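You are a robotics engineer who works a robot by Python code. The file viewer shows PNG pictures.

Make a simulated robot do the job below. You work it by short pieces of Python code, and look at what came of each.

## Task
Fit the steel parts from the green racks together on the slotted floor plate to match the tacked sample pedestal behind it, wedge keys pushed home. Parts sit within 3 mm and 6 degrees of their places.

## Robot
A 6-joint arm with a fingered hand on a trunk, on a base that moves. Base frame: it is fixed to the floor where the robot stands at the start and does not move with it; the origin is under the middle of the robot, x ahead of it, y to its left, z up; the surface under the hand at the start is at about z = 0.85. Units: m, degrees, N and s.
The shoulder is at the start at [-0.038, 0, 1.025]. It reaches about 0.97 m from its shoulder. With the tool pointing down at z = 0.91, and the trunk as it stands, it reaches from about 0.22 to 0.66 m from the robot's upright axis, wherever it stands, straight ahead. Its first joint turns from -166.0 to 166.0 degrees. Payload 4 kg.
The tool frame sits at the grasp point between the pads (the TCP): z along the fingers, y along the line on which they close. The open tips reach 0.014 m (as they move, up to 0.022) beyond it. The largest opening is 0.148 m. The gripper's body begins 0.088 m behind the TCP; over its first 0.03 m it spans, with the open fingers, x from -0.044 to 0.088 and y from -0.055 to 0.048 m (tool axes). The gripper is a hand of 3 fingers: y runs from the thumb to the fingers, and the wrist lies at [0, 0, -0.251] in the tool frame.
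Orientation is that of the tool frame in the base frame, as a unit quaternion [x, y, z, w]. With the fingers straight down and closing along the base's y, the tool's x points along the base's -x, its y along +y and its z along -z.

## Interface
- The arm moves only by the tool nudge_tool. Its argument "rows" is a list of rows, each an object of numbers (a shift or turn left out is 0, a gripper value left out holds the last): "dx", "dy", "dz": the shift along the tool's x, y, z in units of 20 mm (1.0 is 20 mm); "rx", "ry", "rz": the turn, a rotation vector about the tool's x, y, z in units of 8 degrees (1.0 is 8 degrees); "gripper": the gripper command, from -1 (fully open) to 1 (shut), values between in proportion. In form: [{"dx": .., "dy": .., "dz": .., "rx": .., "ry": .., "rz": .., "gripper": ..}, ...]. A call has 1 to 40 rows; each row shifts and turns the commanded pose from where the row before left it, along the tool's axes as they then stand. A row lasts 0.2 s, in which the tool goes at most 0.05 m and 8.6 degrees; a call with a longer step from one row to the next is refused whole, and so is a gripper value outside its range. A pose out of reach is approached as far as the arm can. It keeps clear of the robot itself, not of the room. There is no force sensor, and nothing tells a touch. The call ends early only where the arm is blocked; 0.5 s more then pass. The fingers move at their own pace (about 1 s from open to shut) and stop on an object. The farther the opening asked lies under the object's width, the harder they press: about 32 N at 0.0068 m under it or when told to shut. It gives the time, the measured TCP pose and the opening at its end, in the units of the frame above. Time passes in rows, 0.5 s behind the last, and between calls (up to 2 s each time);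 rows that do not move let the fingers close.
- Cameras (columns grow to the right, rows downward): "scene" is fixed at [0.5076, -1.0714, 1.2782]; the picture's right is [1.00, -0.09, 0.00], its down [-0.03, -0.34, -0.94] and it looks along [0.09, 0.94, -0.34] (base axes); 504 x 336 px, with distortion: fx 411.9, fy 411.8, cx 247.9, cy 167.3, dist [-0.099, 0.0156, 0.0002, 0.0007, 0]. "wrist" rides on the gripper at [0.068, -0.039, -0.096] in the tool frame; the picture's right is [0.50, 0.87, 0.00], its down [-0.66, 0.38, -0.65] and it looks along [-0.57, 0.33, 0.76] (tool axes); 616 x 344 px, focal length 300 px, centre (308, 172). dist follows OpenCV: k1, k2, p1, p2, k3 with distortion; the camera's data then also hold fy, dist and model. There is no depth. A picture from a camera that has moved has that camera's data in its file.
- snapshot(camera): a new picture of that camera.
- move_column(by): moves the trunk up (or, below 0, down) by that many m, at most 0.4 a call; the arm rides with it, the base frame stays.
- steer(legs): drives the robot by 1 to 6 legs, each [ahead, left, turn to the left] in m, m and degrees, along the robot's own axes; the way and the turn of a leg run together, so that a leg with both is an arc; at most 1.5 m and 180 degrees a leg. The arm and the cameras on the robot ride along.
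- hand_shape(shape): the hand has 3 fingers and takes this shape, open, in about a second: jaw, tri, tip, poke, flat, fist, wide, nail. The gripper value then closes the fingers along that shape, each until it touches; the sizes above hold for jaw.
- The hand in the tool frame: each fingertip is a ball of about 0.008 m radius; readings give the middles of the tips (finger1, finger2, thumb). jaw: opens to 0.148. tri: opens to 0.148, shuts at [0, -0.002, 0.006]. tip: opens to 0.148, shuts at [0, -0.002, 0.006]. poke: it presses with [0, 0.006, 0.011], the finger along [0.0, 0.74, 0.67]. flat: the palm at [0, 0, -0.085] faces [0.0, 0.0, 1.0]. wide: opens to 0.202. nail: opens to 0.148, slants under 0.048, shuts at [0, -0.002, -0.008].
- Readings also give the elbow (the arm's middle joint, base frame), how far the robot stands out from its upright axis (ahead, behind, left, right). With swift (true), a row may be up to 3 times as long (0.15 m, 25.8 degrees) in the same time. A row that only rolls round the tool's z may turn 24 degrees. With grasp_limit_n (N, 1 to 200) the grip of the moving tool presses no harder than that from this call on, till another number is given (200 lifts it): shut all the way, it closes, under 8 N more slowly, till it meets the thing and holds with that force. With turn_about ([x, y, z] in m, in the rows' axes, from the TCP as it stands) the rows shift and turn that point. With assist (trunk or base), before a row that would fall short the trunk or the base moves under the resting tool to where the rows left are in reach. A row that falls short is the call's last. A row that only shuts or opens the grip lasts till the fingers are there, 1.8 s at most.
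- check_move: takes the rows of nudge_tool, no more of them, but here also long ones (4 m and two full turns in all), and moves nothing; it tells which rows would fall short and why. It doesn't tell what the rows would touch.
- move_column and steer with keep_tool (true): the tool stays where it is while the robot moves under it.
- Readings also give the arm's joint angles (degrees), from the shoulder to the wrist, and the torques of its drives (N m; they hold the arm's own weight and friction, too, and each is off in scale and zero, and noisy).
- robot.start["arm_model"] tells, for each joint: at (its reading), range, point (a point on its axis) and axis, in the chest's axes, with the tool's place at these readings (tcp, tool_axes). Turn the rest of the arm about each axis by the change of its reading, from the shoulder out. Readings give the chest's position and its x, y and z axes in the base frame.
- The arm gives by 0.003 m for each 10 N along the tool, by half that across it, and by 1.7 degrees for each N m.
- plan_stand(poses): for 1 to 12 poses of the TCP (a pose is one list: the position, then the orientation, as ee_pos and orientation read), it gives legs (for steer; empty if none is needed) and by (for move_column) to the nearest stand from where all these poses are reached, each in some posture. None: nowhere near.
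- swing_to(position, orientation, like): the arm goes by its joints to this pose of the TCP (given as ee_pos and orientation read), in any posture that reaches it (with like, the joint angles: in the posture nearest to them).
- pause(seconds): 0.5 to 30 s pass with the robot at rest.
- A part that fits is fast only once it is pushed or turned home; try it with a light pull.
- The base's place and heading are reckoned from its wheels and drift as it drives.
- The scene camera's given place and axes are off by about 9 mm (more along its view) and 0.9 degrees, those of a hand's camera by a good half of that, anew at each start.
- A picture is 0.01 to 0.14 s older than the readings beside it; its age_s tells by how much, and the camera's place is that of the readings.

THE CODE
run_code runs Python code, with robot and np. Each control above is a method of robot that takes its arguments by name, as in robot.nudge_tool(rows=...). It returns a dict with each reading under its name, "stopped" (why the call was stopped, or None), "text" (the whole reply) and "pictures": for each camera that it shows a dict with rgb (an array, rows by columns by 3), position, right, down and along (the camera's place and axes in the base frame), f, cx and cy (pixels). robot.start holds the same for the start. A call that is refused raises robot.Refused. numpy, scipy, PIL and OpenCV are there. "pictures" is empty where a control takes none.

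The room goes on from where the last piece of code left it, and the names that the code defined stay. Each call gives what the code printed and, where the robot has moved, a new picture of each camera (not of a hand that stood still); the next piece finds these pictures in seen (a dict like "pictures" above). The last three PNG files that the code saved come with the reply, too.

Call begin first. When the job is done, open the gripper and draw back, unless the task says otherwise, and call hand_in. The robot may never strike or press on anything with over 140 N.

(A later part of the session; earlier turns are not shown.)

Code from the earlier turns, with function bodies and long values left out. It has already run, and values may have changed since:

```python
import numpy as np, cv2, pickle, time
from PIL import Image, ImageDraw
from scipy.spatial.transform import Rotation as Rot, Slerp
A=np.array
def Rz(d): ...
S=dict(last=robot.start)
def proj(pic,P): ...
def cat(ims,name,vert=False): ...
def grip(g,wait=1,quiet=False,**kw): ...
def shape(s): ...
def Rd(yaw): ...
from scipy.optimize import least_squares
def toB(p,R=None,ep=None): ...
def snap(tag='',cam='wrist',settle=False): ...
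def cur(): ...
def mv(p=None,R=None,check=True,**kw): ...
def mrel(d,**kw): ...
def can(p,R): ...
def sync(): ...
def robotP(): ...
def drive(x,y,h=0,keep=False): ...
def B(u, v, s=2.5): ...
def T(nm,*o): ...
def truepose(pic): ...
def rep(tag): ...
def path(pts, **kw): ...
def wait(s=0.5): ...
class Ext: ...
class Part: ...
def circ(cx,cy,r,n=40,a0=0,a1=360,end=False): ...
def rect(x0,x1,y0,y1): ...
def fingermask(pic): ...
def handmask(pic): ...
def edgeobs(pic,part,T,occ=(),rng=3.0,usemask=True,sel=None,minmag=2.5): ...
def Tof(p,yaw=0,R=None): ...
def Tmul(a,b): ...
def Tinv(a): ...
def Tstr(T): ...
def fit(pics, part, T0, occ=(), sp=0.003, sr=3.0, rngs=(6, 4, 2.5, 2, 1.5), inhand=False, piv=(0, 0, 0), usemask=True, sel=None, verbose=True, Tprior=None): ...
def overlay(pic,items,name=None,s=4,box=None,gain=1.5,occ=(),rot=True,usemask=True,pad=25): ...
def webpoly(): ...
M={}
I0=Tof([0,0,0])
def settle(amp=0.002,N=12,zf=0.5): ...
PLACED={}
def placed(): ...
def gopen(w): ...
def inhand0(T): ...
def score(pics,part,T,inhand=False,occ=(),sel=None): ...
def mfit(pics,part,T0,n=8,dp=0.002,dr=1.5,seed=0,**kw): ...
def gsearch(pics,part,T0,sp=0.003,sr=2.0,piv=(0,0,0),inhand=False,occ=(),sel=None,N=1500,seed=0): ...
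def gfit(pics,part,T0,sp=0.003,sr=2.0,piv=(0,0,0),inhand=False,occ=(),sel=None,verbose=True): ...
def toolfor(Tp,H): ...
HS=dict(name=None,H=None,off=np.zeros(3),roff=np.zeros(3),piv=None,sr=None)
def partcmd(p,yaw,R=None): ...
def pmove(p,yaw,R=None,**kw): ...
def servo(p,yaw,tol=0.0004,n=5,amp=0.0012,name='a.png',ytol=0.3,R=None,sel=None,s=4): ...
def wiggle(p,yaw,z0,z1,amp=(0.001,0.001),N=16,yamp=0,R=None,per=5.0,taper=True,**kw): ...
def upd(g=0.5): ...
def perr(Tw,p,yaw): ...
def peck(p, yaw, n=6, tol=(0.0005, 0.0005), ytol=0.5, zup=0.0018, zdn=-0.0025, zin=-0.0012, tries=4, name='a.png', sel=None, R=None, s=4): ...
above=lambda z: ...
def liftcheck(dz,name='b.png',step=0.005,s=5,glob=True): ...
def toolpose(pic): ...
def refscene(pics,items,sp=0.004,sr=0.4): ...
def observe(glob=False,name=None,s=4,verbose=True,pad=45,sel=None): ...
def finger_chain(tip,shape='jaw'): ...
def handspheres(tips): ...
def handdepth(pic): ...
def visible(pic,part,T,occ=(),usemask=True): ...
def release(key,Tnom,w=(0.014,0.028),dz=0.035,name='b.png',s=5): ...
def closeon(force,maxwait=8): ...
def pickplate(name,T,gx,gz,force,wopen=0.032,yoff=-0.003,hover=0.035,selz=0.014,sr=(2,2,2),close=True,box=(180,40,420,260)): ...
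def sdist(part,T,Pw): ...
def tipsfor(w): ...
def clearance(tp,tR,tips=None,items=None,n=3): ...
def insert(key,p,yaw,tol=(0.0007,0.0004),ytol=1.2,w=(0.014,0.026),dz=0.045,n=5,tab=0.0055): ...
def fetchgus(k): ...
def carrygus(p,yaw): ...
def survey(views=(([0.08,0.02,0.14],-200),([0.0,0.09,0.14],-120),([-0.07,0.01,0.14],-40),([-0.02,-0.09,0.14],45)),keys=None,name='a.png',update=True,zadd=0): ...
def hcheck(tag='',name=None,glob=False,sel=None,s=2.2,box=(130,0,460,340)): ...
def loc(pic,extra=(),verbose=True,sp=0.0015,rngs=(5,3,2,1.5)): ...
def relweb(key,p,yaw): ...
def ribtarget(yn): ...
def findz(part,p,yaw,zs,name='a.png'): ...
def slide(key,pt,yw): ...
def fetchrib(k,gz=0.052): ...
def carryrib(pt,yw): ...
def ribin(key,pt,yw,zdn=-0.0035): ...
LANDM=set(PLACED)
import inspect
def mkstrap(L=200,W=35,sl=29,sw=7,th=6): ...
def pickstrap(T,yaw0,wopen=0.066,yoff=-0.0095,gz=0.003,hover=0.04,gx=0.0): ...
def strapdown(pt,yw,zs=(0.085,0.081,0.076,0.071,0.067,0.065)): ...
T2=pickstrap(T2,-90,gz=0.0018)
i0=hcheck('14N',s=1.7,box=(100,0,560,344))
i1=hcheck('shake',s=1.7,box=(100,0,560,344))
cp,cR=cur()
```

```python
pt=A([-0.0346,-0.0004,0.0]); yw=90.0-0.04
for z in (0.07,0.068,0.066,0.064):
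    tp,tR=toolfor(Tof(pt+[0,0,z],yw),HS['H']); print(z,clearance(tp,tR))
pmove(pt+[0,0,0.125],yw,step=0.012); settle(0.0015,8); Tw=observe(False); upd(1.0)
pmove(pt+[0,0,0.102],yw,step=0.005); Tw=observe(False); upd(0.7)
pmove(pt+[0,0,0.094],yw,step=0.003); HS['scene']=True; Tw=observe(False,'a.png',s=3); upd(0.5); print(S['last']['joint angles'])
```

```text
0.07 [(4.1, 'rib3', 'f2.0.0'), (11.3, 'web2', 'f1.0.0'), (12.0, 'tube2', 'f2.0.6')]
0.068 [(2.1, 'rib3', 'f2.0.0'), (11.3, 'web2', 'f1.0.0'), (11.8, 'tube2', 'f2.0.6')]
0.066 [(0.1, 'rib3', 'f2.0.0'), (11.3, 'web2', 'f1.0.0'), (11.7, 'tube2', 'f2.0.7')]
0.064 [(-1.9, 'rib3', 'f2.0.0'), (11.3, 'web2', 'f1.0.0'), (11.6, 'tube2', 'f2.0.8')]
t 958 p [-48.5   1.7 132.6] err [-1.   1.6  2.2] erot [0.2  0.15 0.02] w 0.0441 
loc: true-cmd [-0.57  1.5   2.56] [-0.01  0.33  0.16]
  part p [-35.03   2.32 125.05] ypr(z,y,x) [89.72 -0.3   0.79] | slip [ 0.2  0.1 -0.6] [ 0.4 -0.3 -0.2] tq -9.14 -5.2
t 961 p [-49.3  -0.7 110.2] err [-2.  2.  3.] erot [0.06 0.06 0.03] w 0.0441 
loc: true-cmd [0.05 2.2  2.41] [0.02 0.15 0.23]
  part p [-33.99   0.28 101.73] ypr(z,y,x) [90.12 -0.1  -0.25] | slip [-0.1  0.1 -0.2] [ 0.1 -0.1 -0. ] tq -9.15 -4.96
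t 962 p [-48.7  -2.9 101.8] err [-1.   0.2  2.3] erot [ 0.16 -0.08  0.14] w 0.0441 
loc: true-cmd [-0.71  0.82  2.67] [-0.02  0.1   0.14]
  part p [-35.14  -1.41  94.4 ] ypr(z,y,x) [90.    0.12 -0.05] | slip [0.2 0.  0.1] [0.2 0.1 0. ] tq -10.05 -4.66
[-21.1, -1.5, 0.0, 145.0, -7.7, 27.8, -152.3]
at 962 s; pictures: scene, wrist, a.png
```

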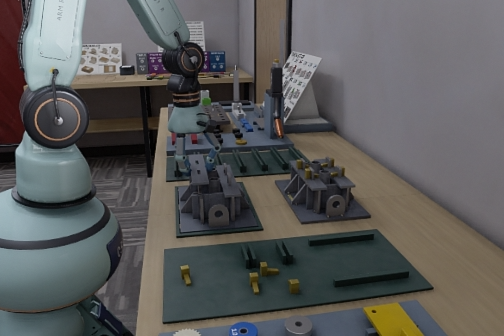

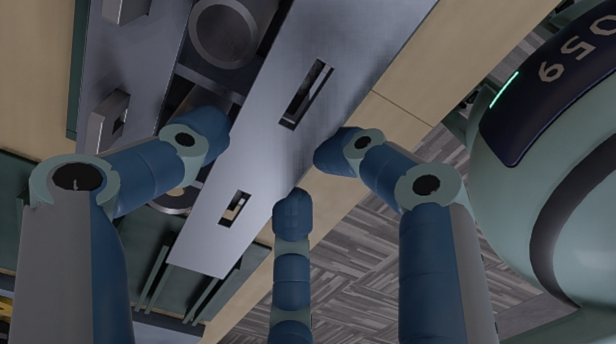

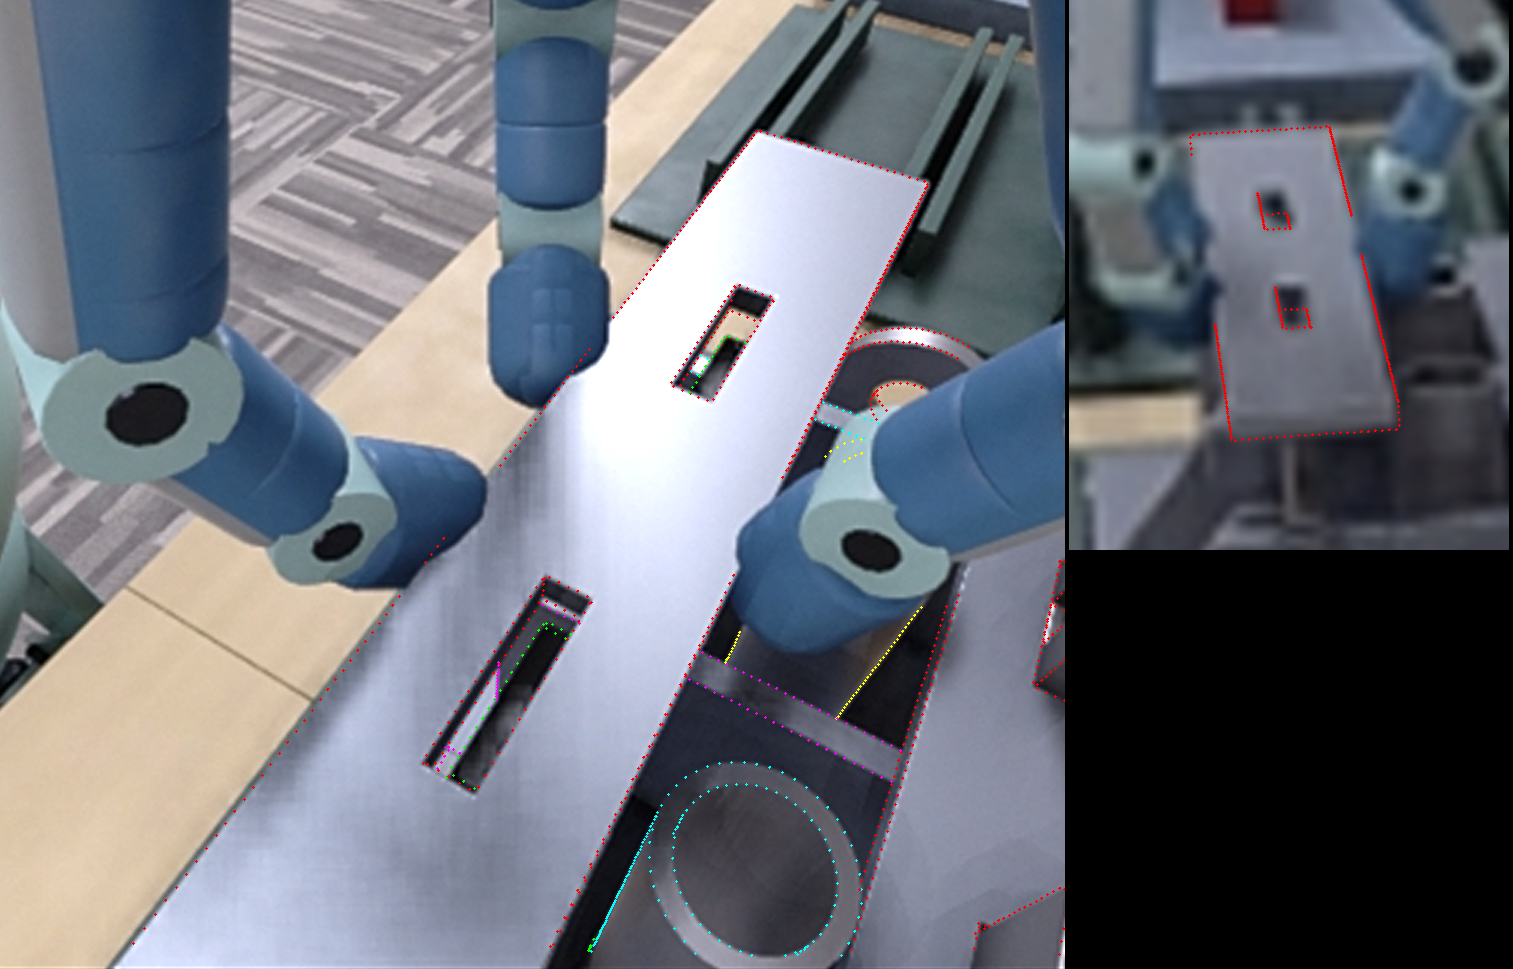

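```python
ok=peck(pt+[0,0,0.090],yw,n=3,tol=(0.0007,0.0004),ytol=0.3,zup=0.0018,zdn=-0.0025,zin=-0.0015,tries=6,s=3,name='b.png')
print(ok,S['last']['fingertips'],Tstr(HS['H']))
if ok: print(strapdown(pt,yw,zs=(0.085,0.081,0.076,0.071,0.067)),S['last']['fingertips'])
```

```text
up 0 0 [0.47 0.22 1.42] [0.13 0.08 0.05]
DOWN 0 [ 0.14  0.17 -1.81] [0.58 0.09 0.03] tq -9.52
True [[0.0146, 0.0105, 0.0045], [-0.0195, 0.0097, 0.004], [-0.0001, -0.036, 0.0057]] p [ -1.   -12.99   8.19] ypr(z,y,x) [-179.55    0.17 -177.56]
0.085 [-0.03 -0.01  0.19] [-0.64  0.07  0.03] H p [ -0.76 -13.     8.1 ] ypr(z,y,x) [-179.53    0.29 -178.21] tq -10.18
0.081 [-0.11 -0.05  0.6 ] [-0.42  0.03  0.01] H p [ -0.86 -13.02   8.02] ypr(z,y,x) [-179.53    0.2  -178.54] tq -9.85
0.076 [ 1.24  0.8  -0.65] [0.42 0.26 0.15] H p [ -0.86 -13.15   7.81] ypr(z,y,x) [-179.6    -0.05 -178.21] tq -10.64
0.071 [ 0.01 -0.21  0.11] [-0.15 -0.27  0.02] H p [ -1.01 -13.03   8.1 ] ypr(z,y,x) [-179.46    0.41 -178.32] tq -10.22
0.067 [ 0.29 -0.17 -1.09] [-0.07 -0.04  0.01] H p [ -1.01 -13.06   8.15] ypr(z,y,x) [-179.55    0.19 -178.33] tq -10.66
True [[0.0146, 0.0105, 0.0045], [-0.0195, 0.0097, 0.004], [-0.0001, -0.036, 0.0057]]
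at 968 s; pictures: scene, wrist, b.png, a.png
```

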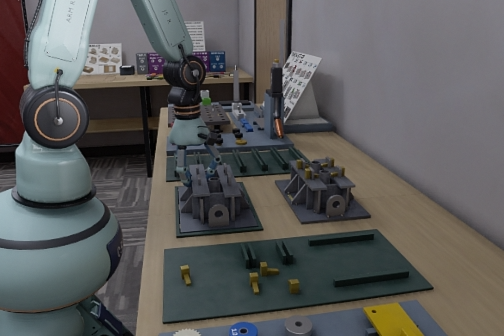

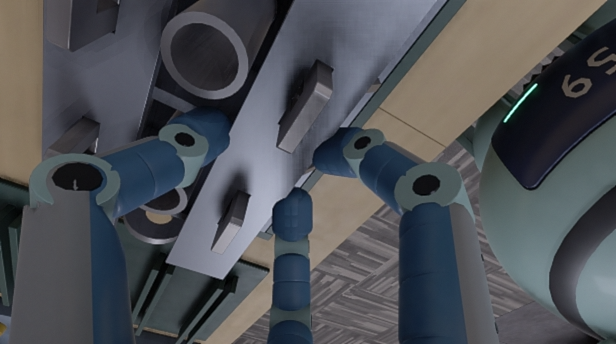

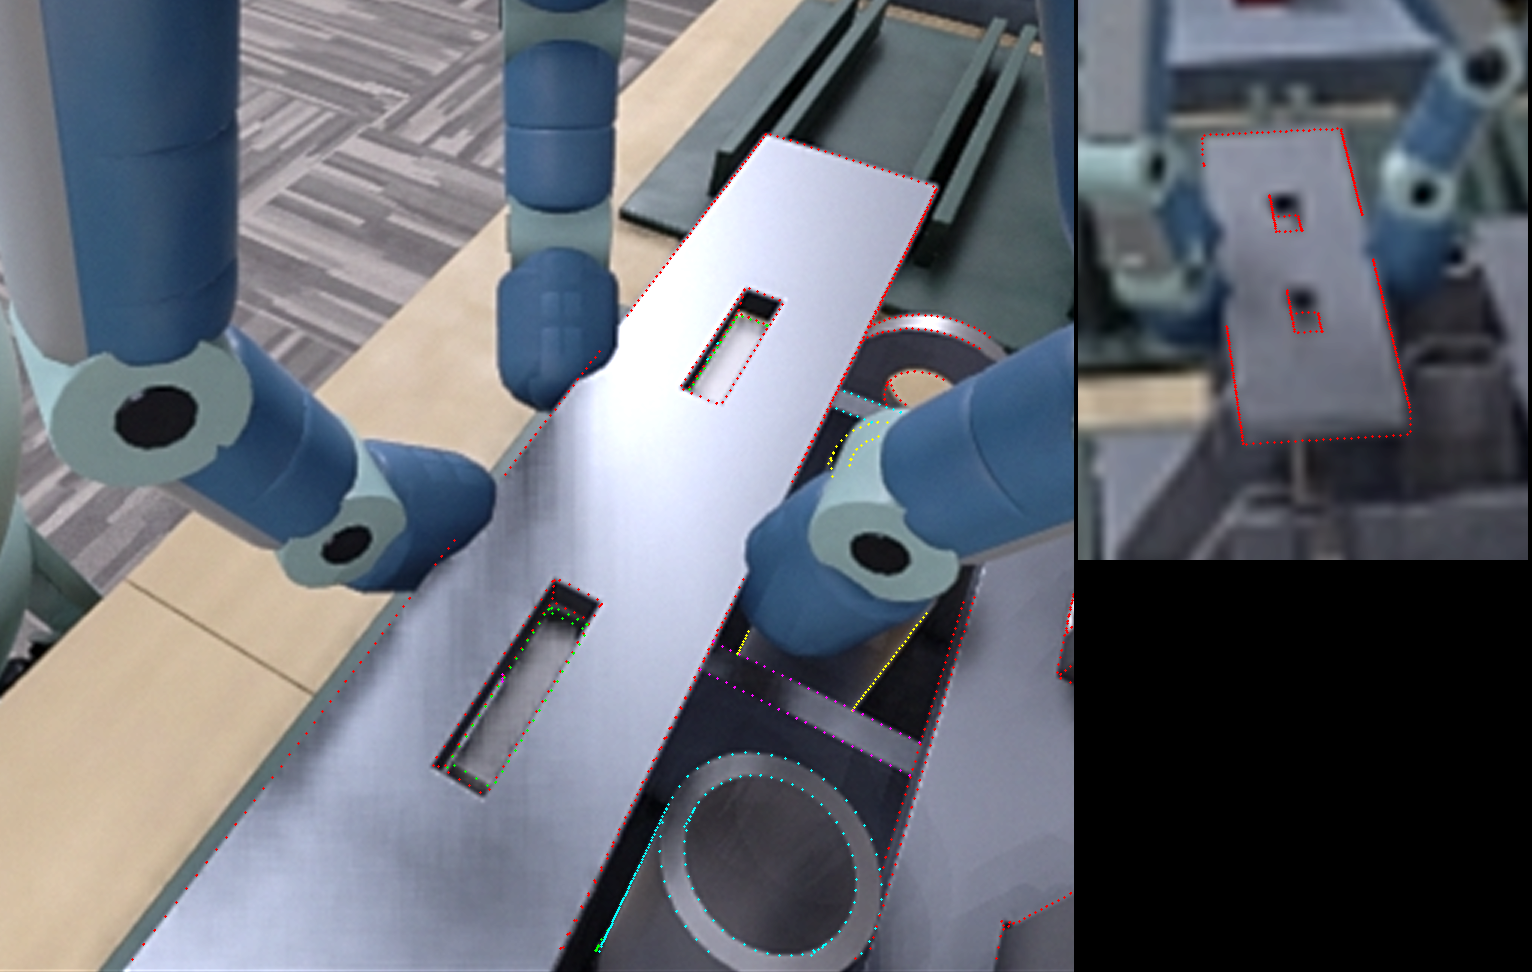

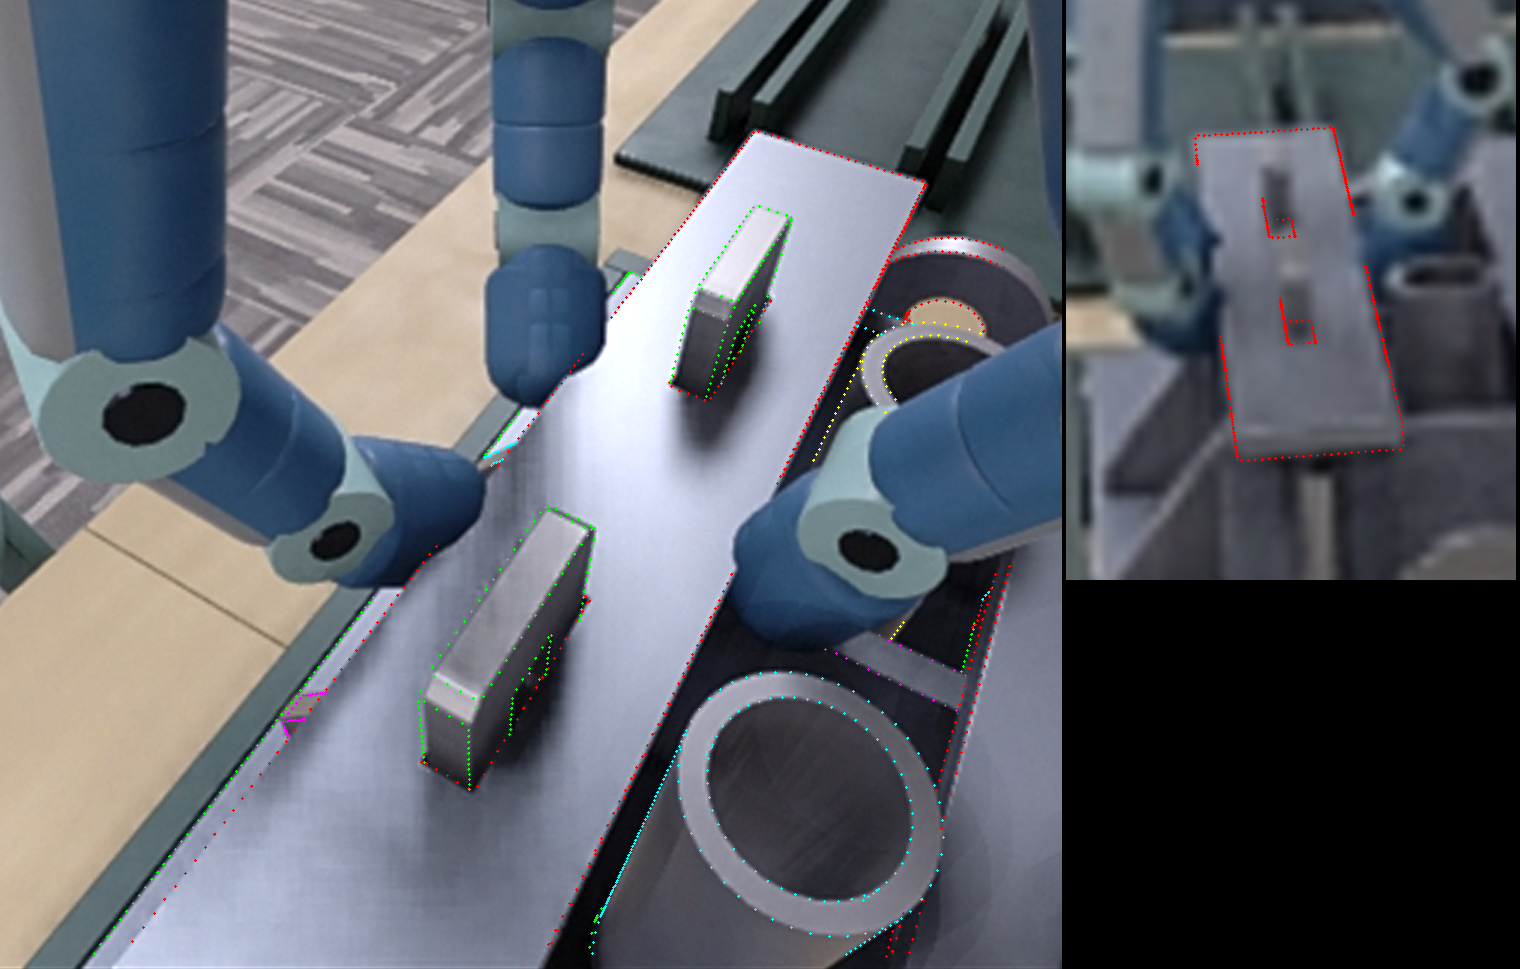

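```python
grip(1,wait=2,grasp_limit_n=4)
grip(gopen(0.055),wait=2); grip(gopen(0.060),wait=1)
mrel([0,0,0.045],step=0.008)
a=snap(); loc(a,extra=[(M['strap'],Tof(pt+[0,0,0.06],yw))]); sc=snap('','scene'); sc['mate']=a
T_=fit([a,sc],M['strap'],Tof(pt+[0,0,0.06],yw),sp=0.001,sr=1.5,occ=placed()+[(M['plate'],I0)],rngs=(4,2.5,1.5))
overlay(a,[(M['strap'],T_),(M['plate'],I0)]+placed(),'a.png',s=3,pad=40)
```

```text
g 1 w 0.0439 tips [[0.0174, 0.0105, 0.0052], [-0.0228, 0.0122, 0.0049], [-0.0001, -0.036, 0.0057]] None
g 0.2567567567567567 w 0.0543 tips [[0.0301, 0.0183, 0.0054], [-0.0297, 0.0173, 0.0061], [-0.0001, -0.036, 0.0057]] None
g 0.18918918918918914 w 0.0598 tips [[0.033, 0.0195, 0.0061], [-0.0319, 0.0193, 0.0066], [0.0, -0.0383, 0.0058]] None
t 973 p [-49.1  -1.1 119.2] err [-1.8  2.   2. ] erot [0.24 0.01 0.16] w 0.0598 
loc: true-cmd [-1.41  1.71  0.91] [ 0.13 -0.08  0.1 ]
fit p [-35.02  -0.61  59.64] ypr(z,y,x) [90.03 -0.11 -0.12] n [343, 362] rms 0.17 sd [0.17 0.04 0.2 ] [0.58 0.11 0.04]
at 973 s; pictures: scene, wrist, a.png
```

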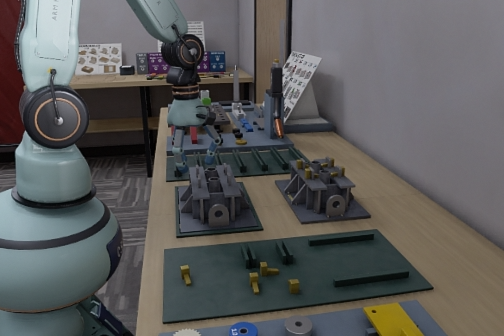

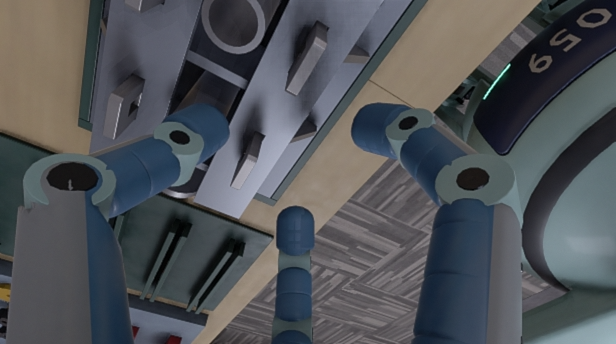

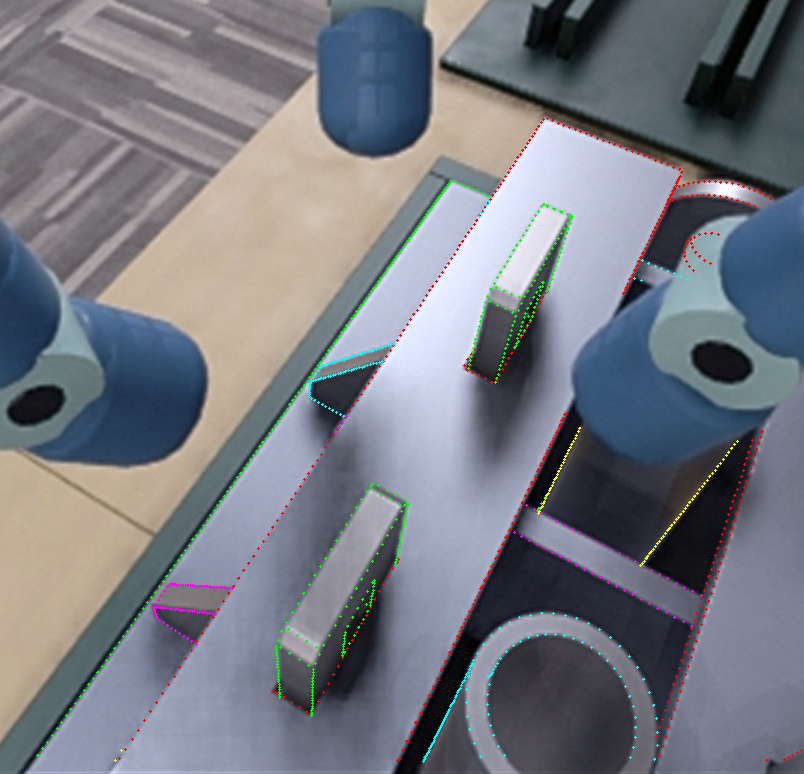

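```python
PLACED['strap2']=Tof([-0.0349,-0.0006,0.060],90.0); LANDM.add('strap2')
mv([0.0,0.0,0.16],90,step=0.015); mv(None,0); mv([-0.03,-0.29,0.15],-30,step=0.03); shape('wide')
K=[]
for y in (-30,-120,-205):
    mv([-0.0807,-0.305,0.06],y,step=0.02); mv([-0.0807,-0.305,0.022],y,step=0.01); K.append(snap('k4',settle=True)); mrel([0,0,0.04],quiet=True)
ims=[]
for a in K:
    uv=proj(a,toB(A([-0.0807,-0.305,0.008]),Rd(0))[0][None] if False else A([[-0.0807,-0.305,0.008]])) if False else None
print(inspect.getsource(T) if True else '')
```

```text
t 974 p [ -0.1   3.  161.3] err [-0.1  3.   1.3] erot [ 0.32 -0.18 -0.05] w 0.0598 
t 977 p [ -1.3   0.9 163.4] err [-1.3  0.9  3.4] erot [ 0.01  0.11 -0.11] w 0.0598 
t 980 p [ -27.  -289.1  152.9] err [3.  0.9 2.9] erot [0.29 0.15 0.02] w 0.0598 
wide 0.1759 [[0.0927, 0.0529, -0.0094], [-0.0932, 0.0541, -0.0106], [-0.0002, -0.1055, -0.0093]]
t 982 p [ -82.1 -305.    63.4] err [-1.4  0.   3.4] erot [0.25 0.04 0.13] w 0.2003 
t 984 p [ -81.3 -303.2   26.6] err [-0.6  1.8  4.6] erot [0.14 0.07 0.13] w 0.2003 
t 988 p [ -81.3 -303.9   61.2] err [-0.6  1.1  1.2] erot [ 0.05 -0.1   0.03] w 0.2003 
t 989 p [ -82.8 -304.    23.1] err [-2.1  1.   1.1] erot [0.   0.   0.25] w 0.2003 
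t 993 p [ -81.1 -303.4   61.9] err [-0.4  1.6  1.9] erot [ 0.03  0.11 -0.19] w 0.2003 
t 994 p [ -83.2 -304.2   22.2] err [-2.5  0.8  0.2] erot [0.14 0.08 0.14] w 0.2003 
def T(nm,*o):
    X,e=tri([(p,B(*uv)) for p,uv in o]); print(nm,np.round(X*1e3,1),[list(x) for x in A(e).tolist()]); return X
at 995 s; pictures: scene, wrist
```

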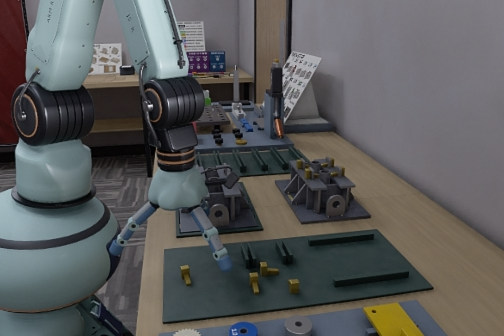

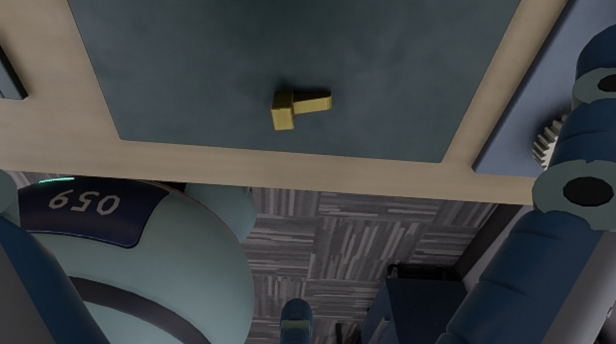

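```python
def mkkey(hl=12,hw=14,hh=22,bl=22,bw=8,ht=8.5,hr=11.5,ch=0.0,sp=0.0008):
    # key frame: origin at bottom of head's front face; blade along +y; z up; x across
    MYZ=A([[0,0,1],[1,0,0],[0,1,0]],float)
    head=Ext([rect(-hl,0,0,hh)],-hw/2,hw/2,MYZ)
    blade=Ext([[[0,0],[bl,0],[bl,ht],[0,hr]]],-bw/2,bw/2,MYZ)
    return Part([head,blade],sp)
M['key']=mkkey()
print(np.round(M['key'].P.min(0)*1e3,1),np.round(M['key'].P.max(0)*1e3,1))
Tk4=Tof([-0.0807+0.0008,-0.2974-0.006,-0.0025],188)
Tk4=gfit(K,M['key'],Tk4,sp=0.002,sr=[1,1,4])
def crop(pic,P,half=45,s=8,gain=1.8):
    uv=proj(pic,A([P]))[0]; u,v=int(uv[0]),int(uv[1]); return (u-half,v-half,u+half,v+half)
c=Tk4[0]+[0,-0.004,0.01]
cat([cat([overlay(a,[],None,s=6,box=crop(a,c),gain=1.8) for a in K],None),cat([overlay(a,[(M['key'],Tk4)],None,s=6,box=crop(a,c),gain=1.8) for a in K],None)],'a.png',True)
```

```text
[ -7. -12.   0.] [ 7. 22. 22.]
fit p [ -79.65 -302.12   -3.85] ypr(z,y,x) [-172.      2.55   -2.44] n [256, 200, 245] rms 0.25 sd [0.12 0.07 0.07] [0.27 0.49 0.3 ]
at 995 s; pictures: a.png
```

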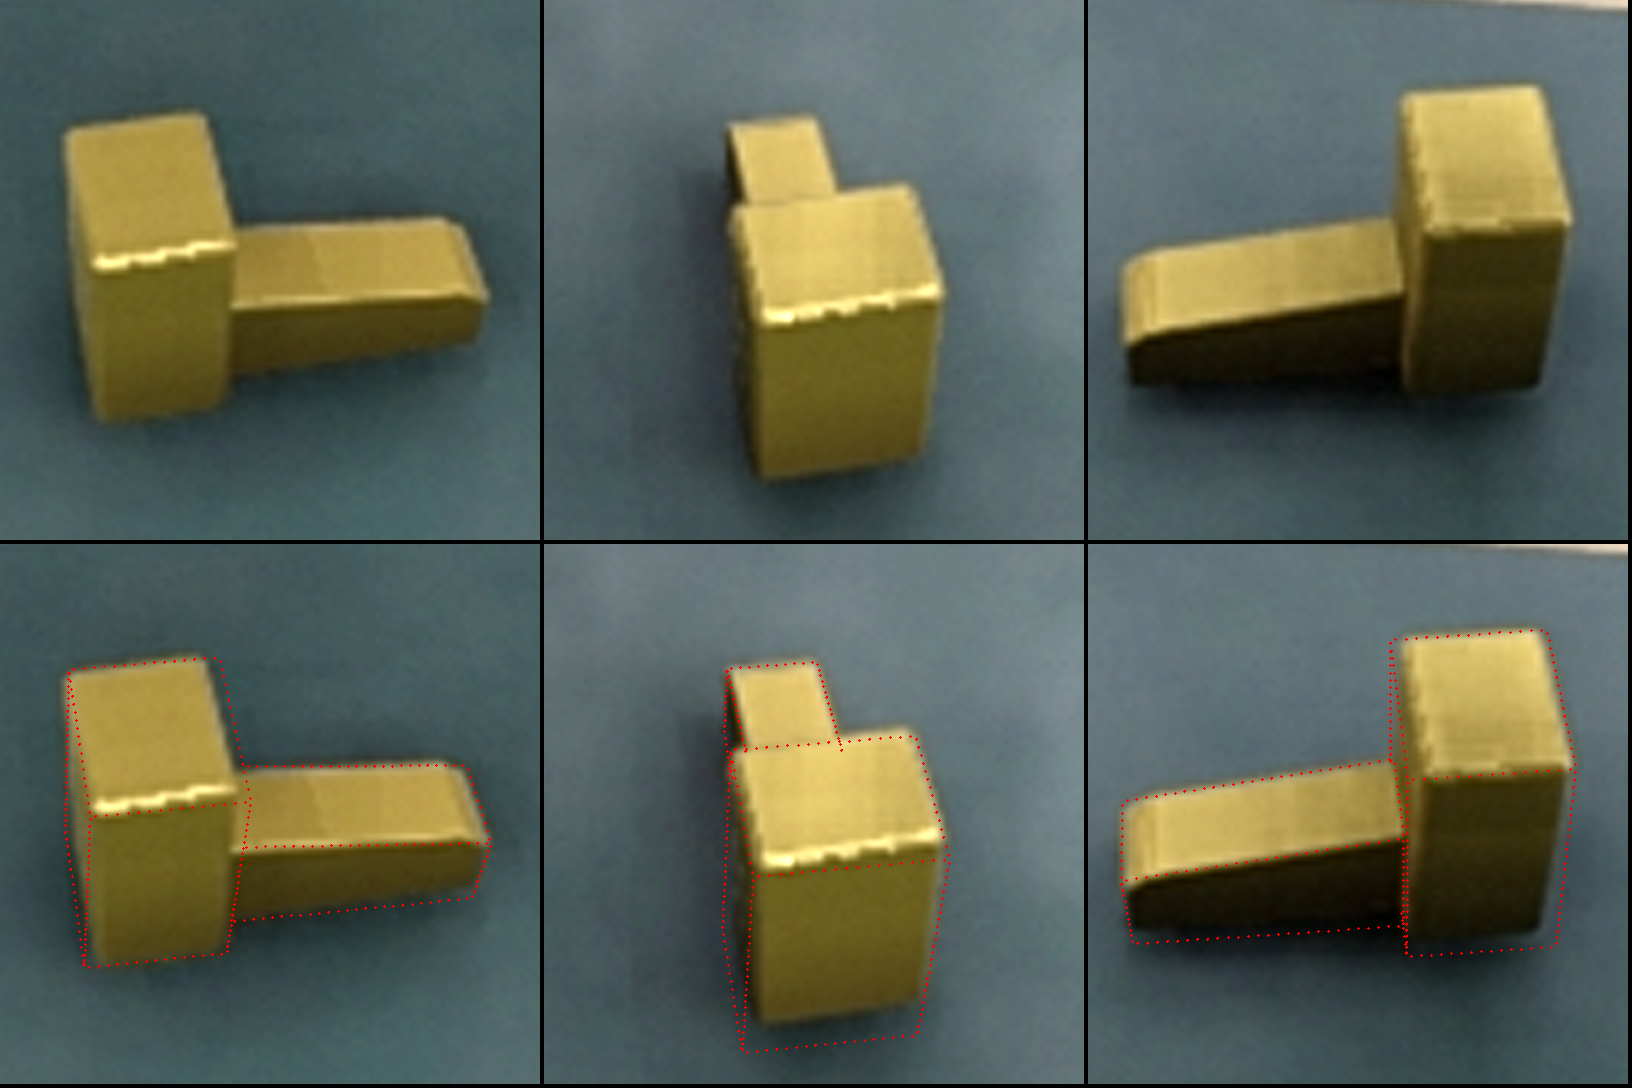

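```python
from scipy import ndimage
def yellowf(rgb):
    f=rgb.astype(float); 
    return (f[...,0]-f[...,2])/(f.sum(-1)/3+25)
def keycontour(pic,box,th=0.25,up=6):
    u0,v0,u1,v1=box; u0=max(u0,0); v0=max(v0,0)
    y=yellowf(pic['rgb'][v0:v1,u0:u1]); Y=cv2.resize(y,None,fx=up,fy=up,interpolation=cv2.INTER_CUBIC)
    m=(Y>th).astype(np.uint8); cs,_=cv2.findContours(m,cv2.RETR_EXTERNAL,cv2.CHAIN_APPROX_NONE)
    c=max(cs,key=cv2.contourArea)[:,0,:].astype(float)
    return (c+0.5)/up-0.5+[u0,v0],y
def keyverts(q):
    hl,hw,hh,bl,bw,ht,hr,ch=q
    b=0.7
    H=[]
    for sx in (-1,1):
        for (y,sy) in ((-hl,1),(0,-1)):
            for (z,sz) in ((0,1),(hh,-1)):
                x=sx*hw/2
                H+= [[x,y+sy*b,z+sz*b],[x-sx*b,y,z+sz*b],[x-sx*b,y+sy*b,z]]
    Bv=[[sx*bw/2,y,z] for sx in(-1,1) for y,z in ((0,0),(bl,0),(bl,ht-ch),(bl-ch*1.3,ht),(0,hr))]
    return A(H)*1e-3,A(Bv)*1e-3
def polyd(poly,pts):
    # signed distance to a convex polygon
    a=poly; b=np.roll(poly,-1,0); ab=b-a
    t=np.clip(((pts[:,None]-a)*ab).sum(-1)/(ab*ab).sum(-1),0,1)
    d=np.linalg.norm(pts[:,None]-(a+t[...,None]*ab),axis=-1).min(1)
    cr=ab[:,0]*(pts[:,None,1]-a[:,1])-ab[:,1]*(pts[:,None,0]-a[:,0])
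    ins=(cr>=0).all(1)|(cr<=0).all(1)
    return np.where(ins,-d,d)
from scipy.spatial import ConvexHull
def sild(pic,q,T_,pts,duv=(0,0)):
    ds=[]
    for Vv in keyverts(q):
        uv=proj(pic,Vv@T_[1].T+T_[0])+duv; ds.append(polyd(uv[ConvexHull(uv).vertices],pts))
    return np.minimum(*ds)
cons=[keycontour(a,crop(a,c))[0][::4] for a in K]
def f(x):
    T_=Tof(x[8:11]*1e-3,x[11]); r=[sild(a,x[:8],T_,cn,x[12+2*i:14+2*i]) for i,(a,cn) in enumerate(zip(K,cons))]
    return np.r_[np.concatenate(r),x[12:]*0.5,(x[7]-1.5)*0.5]
x0=np.r_[11,14,21,23,8,8.5,11.5,1.5,Tk4[0][:2]*1e3,-2.5,188,np.zeros(6)]
r=least_squares(f,x0,loss='soft_l1',f_scale=0.3); print(np.round(r.x,2),np.sqrt(np.mean(r.fun**2)))
ims=[]
for i,(a,cn) in enumerate(zip(K,cons)):
    bx=crop(a,c); im=Image.fromarray(np.clip(a['rgb'][bx[1]:bx[3],bx[0]:bx[2]]*1.8,0,255).astype(np.uint8)).resize((540,540),Image.BICUBIC); d=ImageDraw.Draw(im)
    for p in cn: d.point(tuple((p+0.5-bx[:2])*6),fill=(0,255,0))
    T_=Tof(r.x[8:11]*1e-3,r.x[11])
    for Vv in keyverts(r.x[:8]):
        uv=proj(a,Vv@T_[1].T+T_[0])+r.x[12+2*i:14+2*i]; h=uv[ConvexHull(uv).vertices]; d.line([tuple((p+0.5-bx[:2])*6) for p in list(h)+[h[0]]],fill=(255,0,0))
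    ims.append(im.rotate(180))
cat(ims,'a.png')
```

```text
[  10.71   13.18   22.35   22.17    7.07    7.9    10.41    2.19  -82.23 -302.43   -2.6   189.31    1.03    2.69    3.81    0.67   -0.16   -3.19] 0.5205143931579919
at 995 s; pictures: a.png
```

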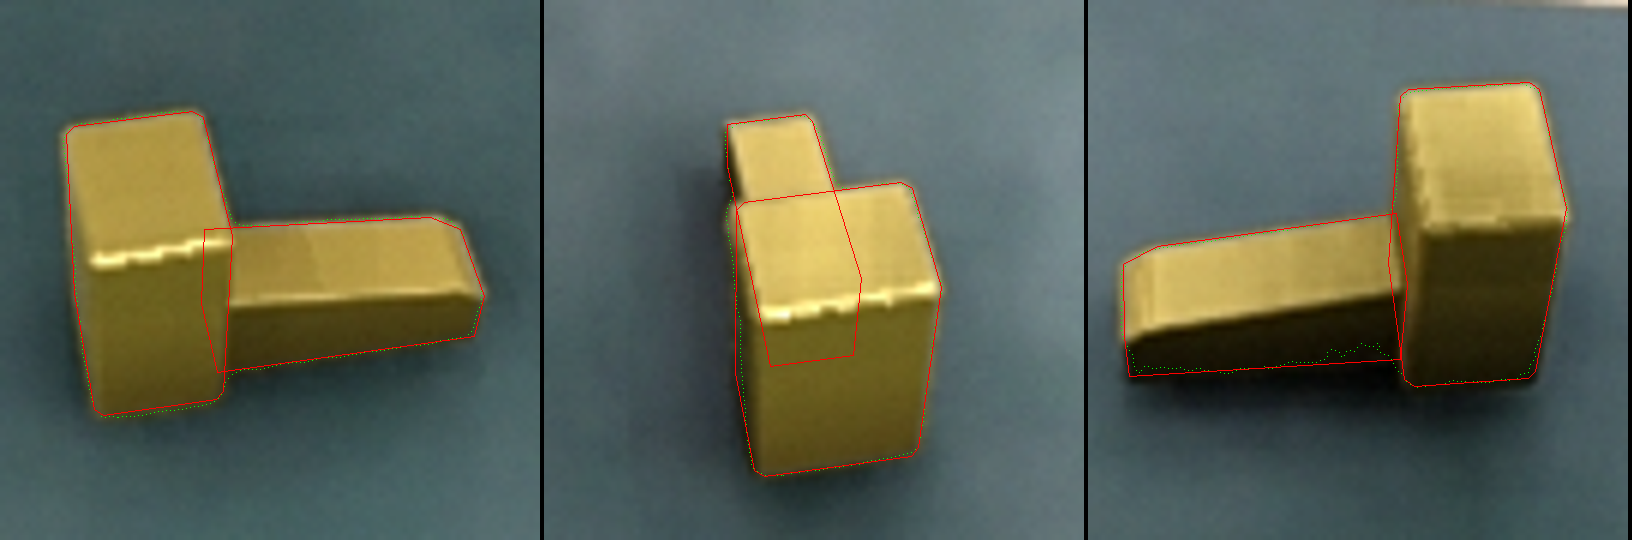

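```python
def mkkey(hl=11.3,hw=13.6,hh=22,bl=22.5,bw=7.8,ht=8.5,hr=11.3,sp=0.0008):
    MYZ=A([[0,0,1],[1,0,0],[0,1,0]],float)
    head=Ext([rect(-hl,0,0,hh)],-hw/2,hw/2,MYZ)
    blade=Ext([[[0,0],[bl,0],[bl,ht-1.4],[bl-2,ht],[0,hr]]],-bw/2,bw/2,MYZ)
    return Part([head,blade],sp)
M['key']=mkkey()
for a in K: fit([a],M['key'],Tof([-0.0815,-0.3025,-0.0025],189),sp=[0.002,0.002,0.0003],sr=[0.1,0.1,3])
mv([-0.02,-0.25,0.15],-120,step=0.02)
drive(-0.36,-0.16,0)
mv([0.0,-0.13,0.15],-120,step=0.02); a=snap('loc',settle=True); loc(a)
mv([0.055,-0.34,0.07],-120,step=0.02); k1=snap('keys',settle=True)
mv([0.055,-0.34,0.07],-30,step=0.02); k2=snap('keys',settle=True)
KT={}
for nm,(hx,hy,yaw_) in dict(key1=(0.0968,-0.3726,0),key2=(0.0573,-0.3137,-90),key3=(0.0346,-0.341,180)).items():
    T0=Tof(A([hx,hy,-0.0025])+Rz(yaw_).apply([0,0.0057,0]),yaw_); print(nm,end=' ')
    KT[nm]=gfit([k1,k2],M['key'],T0,sp=[0.002,0.002,0.0007],sr=[0.2,0.2,7])
KT['key4']=Tof([-0.0815,-0.3025,-0.0025],189)
cat([overlay(a,[(M['key'],KT[k]) for k in ('key1','key2','key3')],None,s=3.5,box=(190,20,420,220)) for a in (k1,k2)],'a.png')
```

```text
fit p [ -80.83 -302.09   -2.81] ypr(z,y,x) [-172.17    0.01    0.01] n [271] rms 0.22 sd [0.24 0.07 0.28] [0.1 0.1 0.4]
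fit p [ -80.2  -302.31   -2.62] ypr(z,y,x) [-170.38    0.01   -0.02] n [223] rms 0.25 sd [0.09 0.28 0.29] [0.1  0.1  0.32]
fit p [ -79.5 -302.8   -2.8] ypr(z,y,x) [-169.19    0.     -0.02] n [245] rms 0.28 sd [0.25 0.09 0.28] [0.1  0.1  0.46]
t 998 p [ -22.8 -250.2  150.8] err [-2.8 -0.2  0.8] erot [-0.1  -0.05  0.09] w 0.2003 
drove [-0.361 -0.162  0.042] None tool [-0.0924 -0.3146  0.1504]
t 1002 p [   0.8 -129.9  150.7] err [0.8 0.1 0.7] erot [-0.26 -0.   -0.48] w 0.2003 
loc: true-cmd [ 1.24 -0.73  0.74] [ 0.02 -0.02 -0.03]
t 1006 p [  52.9 -339.5   70.4] err [-2.1  0.5  0.4] erot [ 0.15 -0.05 -0.22] w 0.2003 
t 1009 p [  54.7 -340.5   68.6] err [-0.3 -0.5 -1.4] erot [ 0.29 -0.21  0.13] w 0.2003 
key1 fit p [  97.68 -367.77   -4.17] ypr(z,y,x) [-0.7  -0.01 -0.1 ] n [300, 299] rms 0.22 sd [0.09 0.1  0.17] [0.19 0.19 0.33]
key2 fit p [  62.91 -313.     -3.51] ypr(z,y,x) [-93.24  -0.17  -0.11] n [234, 241] rms 0.28 sd [0.06 0.08 0.15] [0.18 0.18 0.24]
key3 fit p [  34.21 -346.62   -4.35] ypr(z,y,x) [177.78   0.11  -0.26] n [232, 233] rms 0.29 sd [0.08 0.08 0.16] [0.18 0.19 0.3 ]
at 1009 s; pictures: scene, wrist, a.png
```

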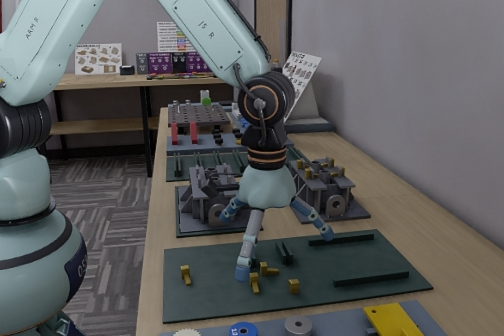

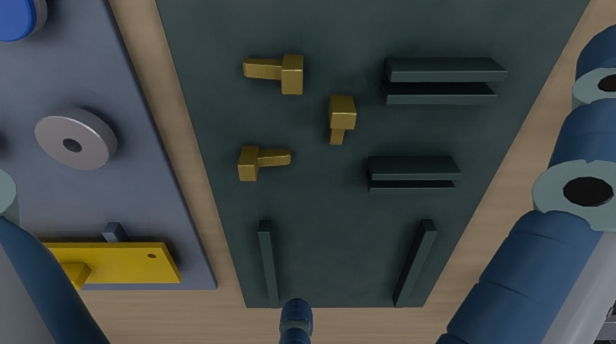

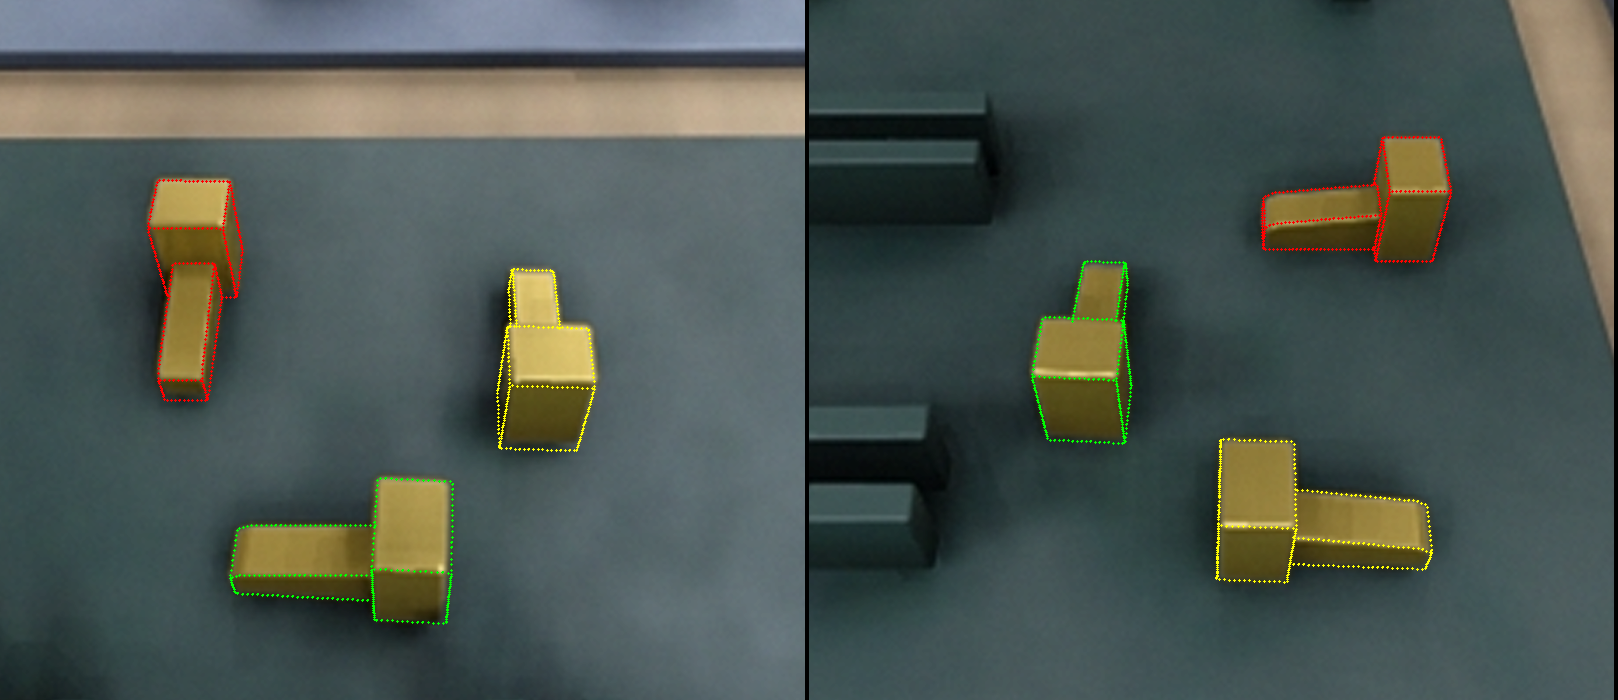

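```python
def keyyaw(T,yaw0):
    y=Rot.from_matrix(T[1]).as_euler('ZYX',degrees=True)[0]; return yaw0+((y-yaw0+180)%360-180)
def pickkey(T,yaw0,wopen=0.028,c=0.002,gz=0.014,hover=0.03):
    part=M['key']; gp=A([0,-0.00565,gz])
    def tcp(T): return T[0]+T[1]@gp+Rz(keyyaw(T,yaw0)).apply([0,-c,0.006])
    grip(gopen(wopen),wait=3,quiet=False,grasp_limit_n=20)
    mv(tcp(T)+[0,0,hover+0.03],keyyaw(T,yaw0),step=0.02)
    mv(tcp(T)+[0,0,hover],keyyaw(T,yaw0),step=0.01); settle(0.0015,8); a=snap()
    T=gfit([a],part,T,sp=[0.0015,0.0015,0.0006],sr=[0.1,0.1,2.0])
    i00=overlay(a,[(part,T)],None,s=4,box=(220,40,400,240))
    mv(tcp(T),keyyaw(T,yaw0),step=0.006); settle(0.001,8)
    for k in range(4):
        a=snap()
        T=fit([a],part,T,sp=[0.001,0.001,0.0008],sr=[0.1,0.1,1.0],rngs=(5,4,2.5,1.5),verbose=True)
        H=Tmul(Tinv(toolpose(a)),T); g=H[0]+H[1]@gp; print('grip point in tool',np.round(g*1e3,1),Tstr(H))
        e=g-[0,c,0.006]
        if abs(e[1])<0.0007 and abs(e[0])<0.0007 and abs(e[2])<0.0012: break
        if k<3: mrel(toolpose(a)[1]@e*0.7,n=2,quiet=True)
    HS.update(name='key',H=H,piv=tuple(gp),sr=[3,3,3],sel=None,scene=False,yaw=yaw0)
    cat([i00,overlay(a,[(part,T)],None,s=4,box=(220,40,400,240))],'a.png')
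    print(S['last']['fingertips'])
    return T
mrel([0,0,0.05],step=0.02); mv([-0.08,-0.30,0.12],-171,step=0.02); shape('jaw')
Tk=pickkey(KT['key4'],-171)
```

```text
t 1010 p [  54.7 -342.   118.1] err [-0.3 -2.  -1.9] erot [ 0.25  0.04 -0.23] w 0.2003 
t 1015 p [ -81.  -300.5  120.6] err [-1.  -0.5  0.6] erot [ 0.11  0.23 -0.15] w 0.2003 
jaw 0.1479 [[0.0726, 0.0405, 0.0056], [-0.0725, 0.0412, 0.0058], [-0.0003, -0.0822, 0.0057]]
g 0.6216216216216216 w 0.0275 tips [[0.0181, 0.0109, 0.0064], [-0.0182, 0.0105, 0.0063], [0.0003, -0.0222, 0.0059]] None
t 1021 p [ -83.4 -295.2   76.8] err [-0.7 -0.3 -0.7] erot [ 0.    0.   -0.15] w 0.0279 
t 1022 p [ -82.2 -295.2   47.6] err [ 0.5 -0.3  0.1] erot [ 0.11  0.12 -0.15] w 0.0279 
fit p [ -81.83 -303.85   -3.49] ypr(z,y,x) [-168.29    0.01    0.02] n [180] rms 0.24 sd [0.37 0.18 0.52] [0.1  0.1  0.92]
t 1025 p [ -82.  -294.4   16.1] err [ 1.4  1.9 -0.4] erot [ 0.1   0.24 -0.32] w 0.0279 
fit p [ -82.77 -303.39   -4.65] ypr(z,y,x) [-168.2     0.01    0.02] n [210] rms 0.21 sd [0.4  0.21 0.47] [0.1  0.1  0.43]
grip point in tool [-0.9  2.8  6.6] p [-0.83  8.48 20.62] ypr(z,y,x) [ 179.69   -0.11 -179.87]
fit p [ -82.84 -304.28   -5.08] ypr(z,y,x) [-168.01    0.02    0.  ] n [187] rms 0.19 sd [0.37 0.21 0.44] [0.1  0.1  0.42]
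grip point in tool [-0.7  3.5  7.3] p [-0.61  9.15 21.26] ypr(z,y,x) [ 179.47   -0.12 -179.89]
fit p [ -83.09 -304.52   -5.9 ] ypr(z,y,x) [-168.19    0.03   -0.01] n [213] rms 0.20 sd [0.38 0.2  0.45] [0.1  0.1  0.42]
grip point in tool [-0.7  2.4  6.2] p [-0.61  8.06 20.23] ypr(z,y,x) [ 179.64   -0.14 -179.92]
[[0.0186, 0.0112, 0.0062], [-0.0187, 0.0107, 0.0066], [0.0003, -0.0222, 0.0059]]
at 1028 s; pictures: scene, wrist, a.png
```

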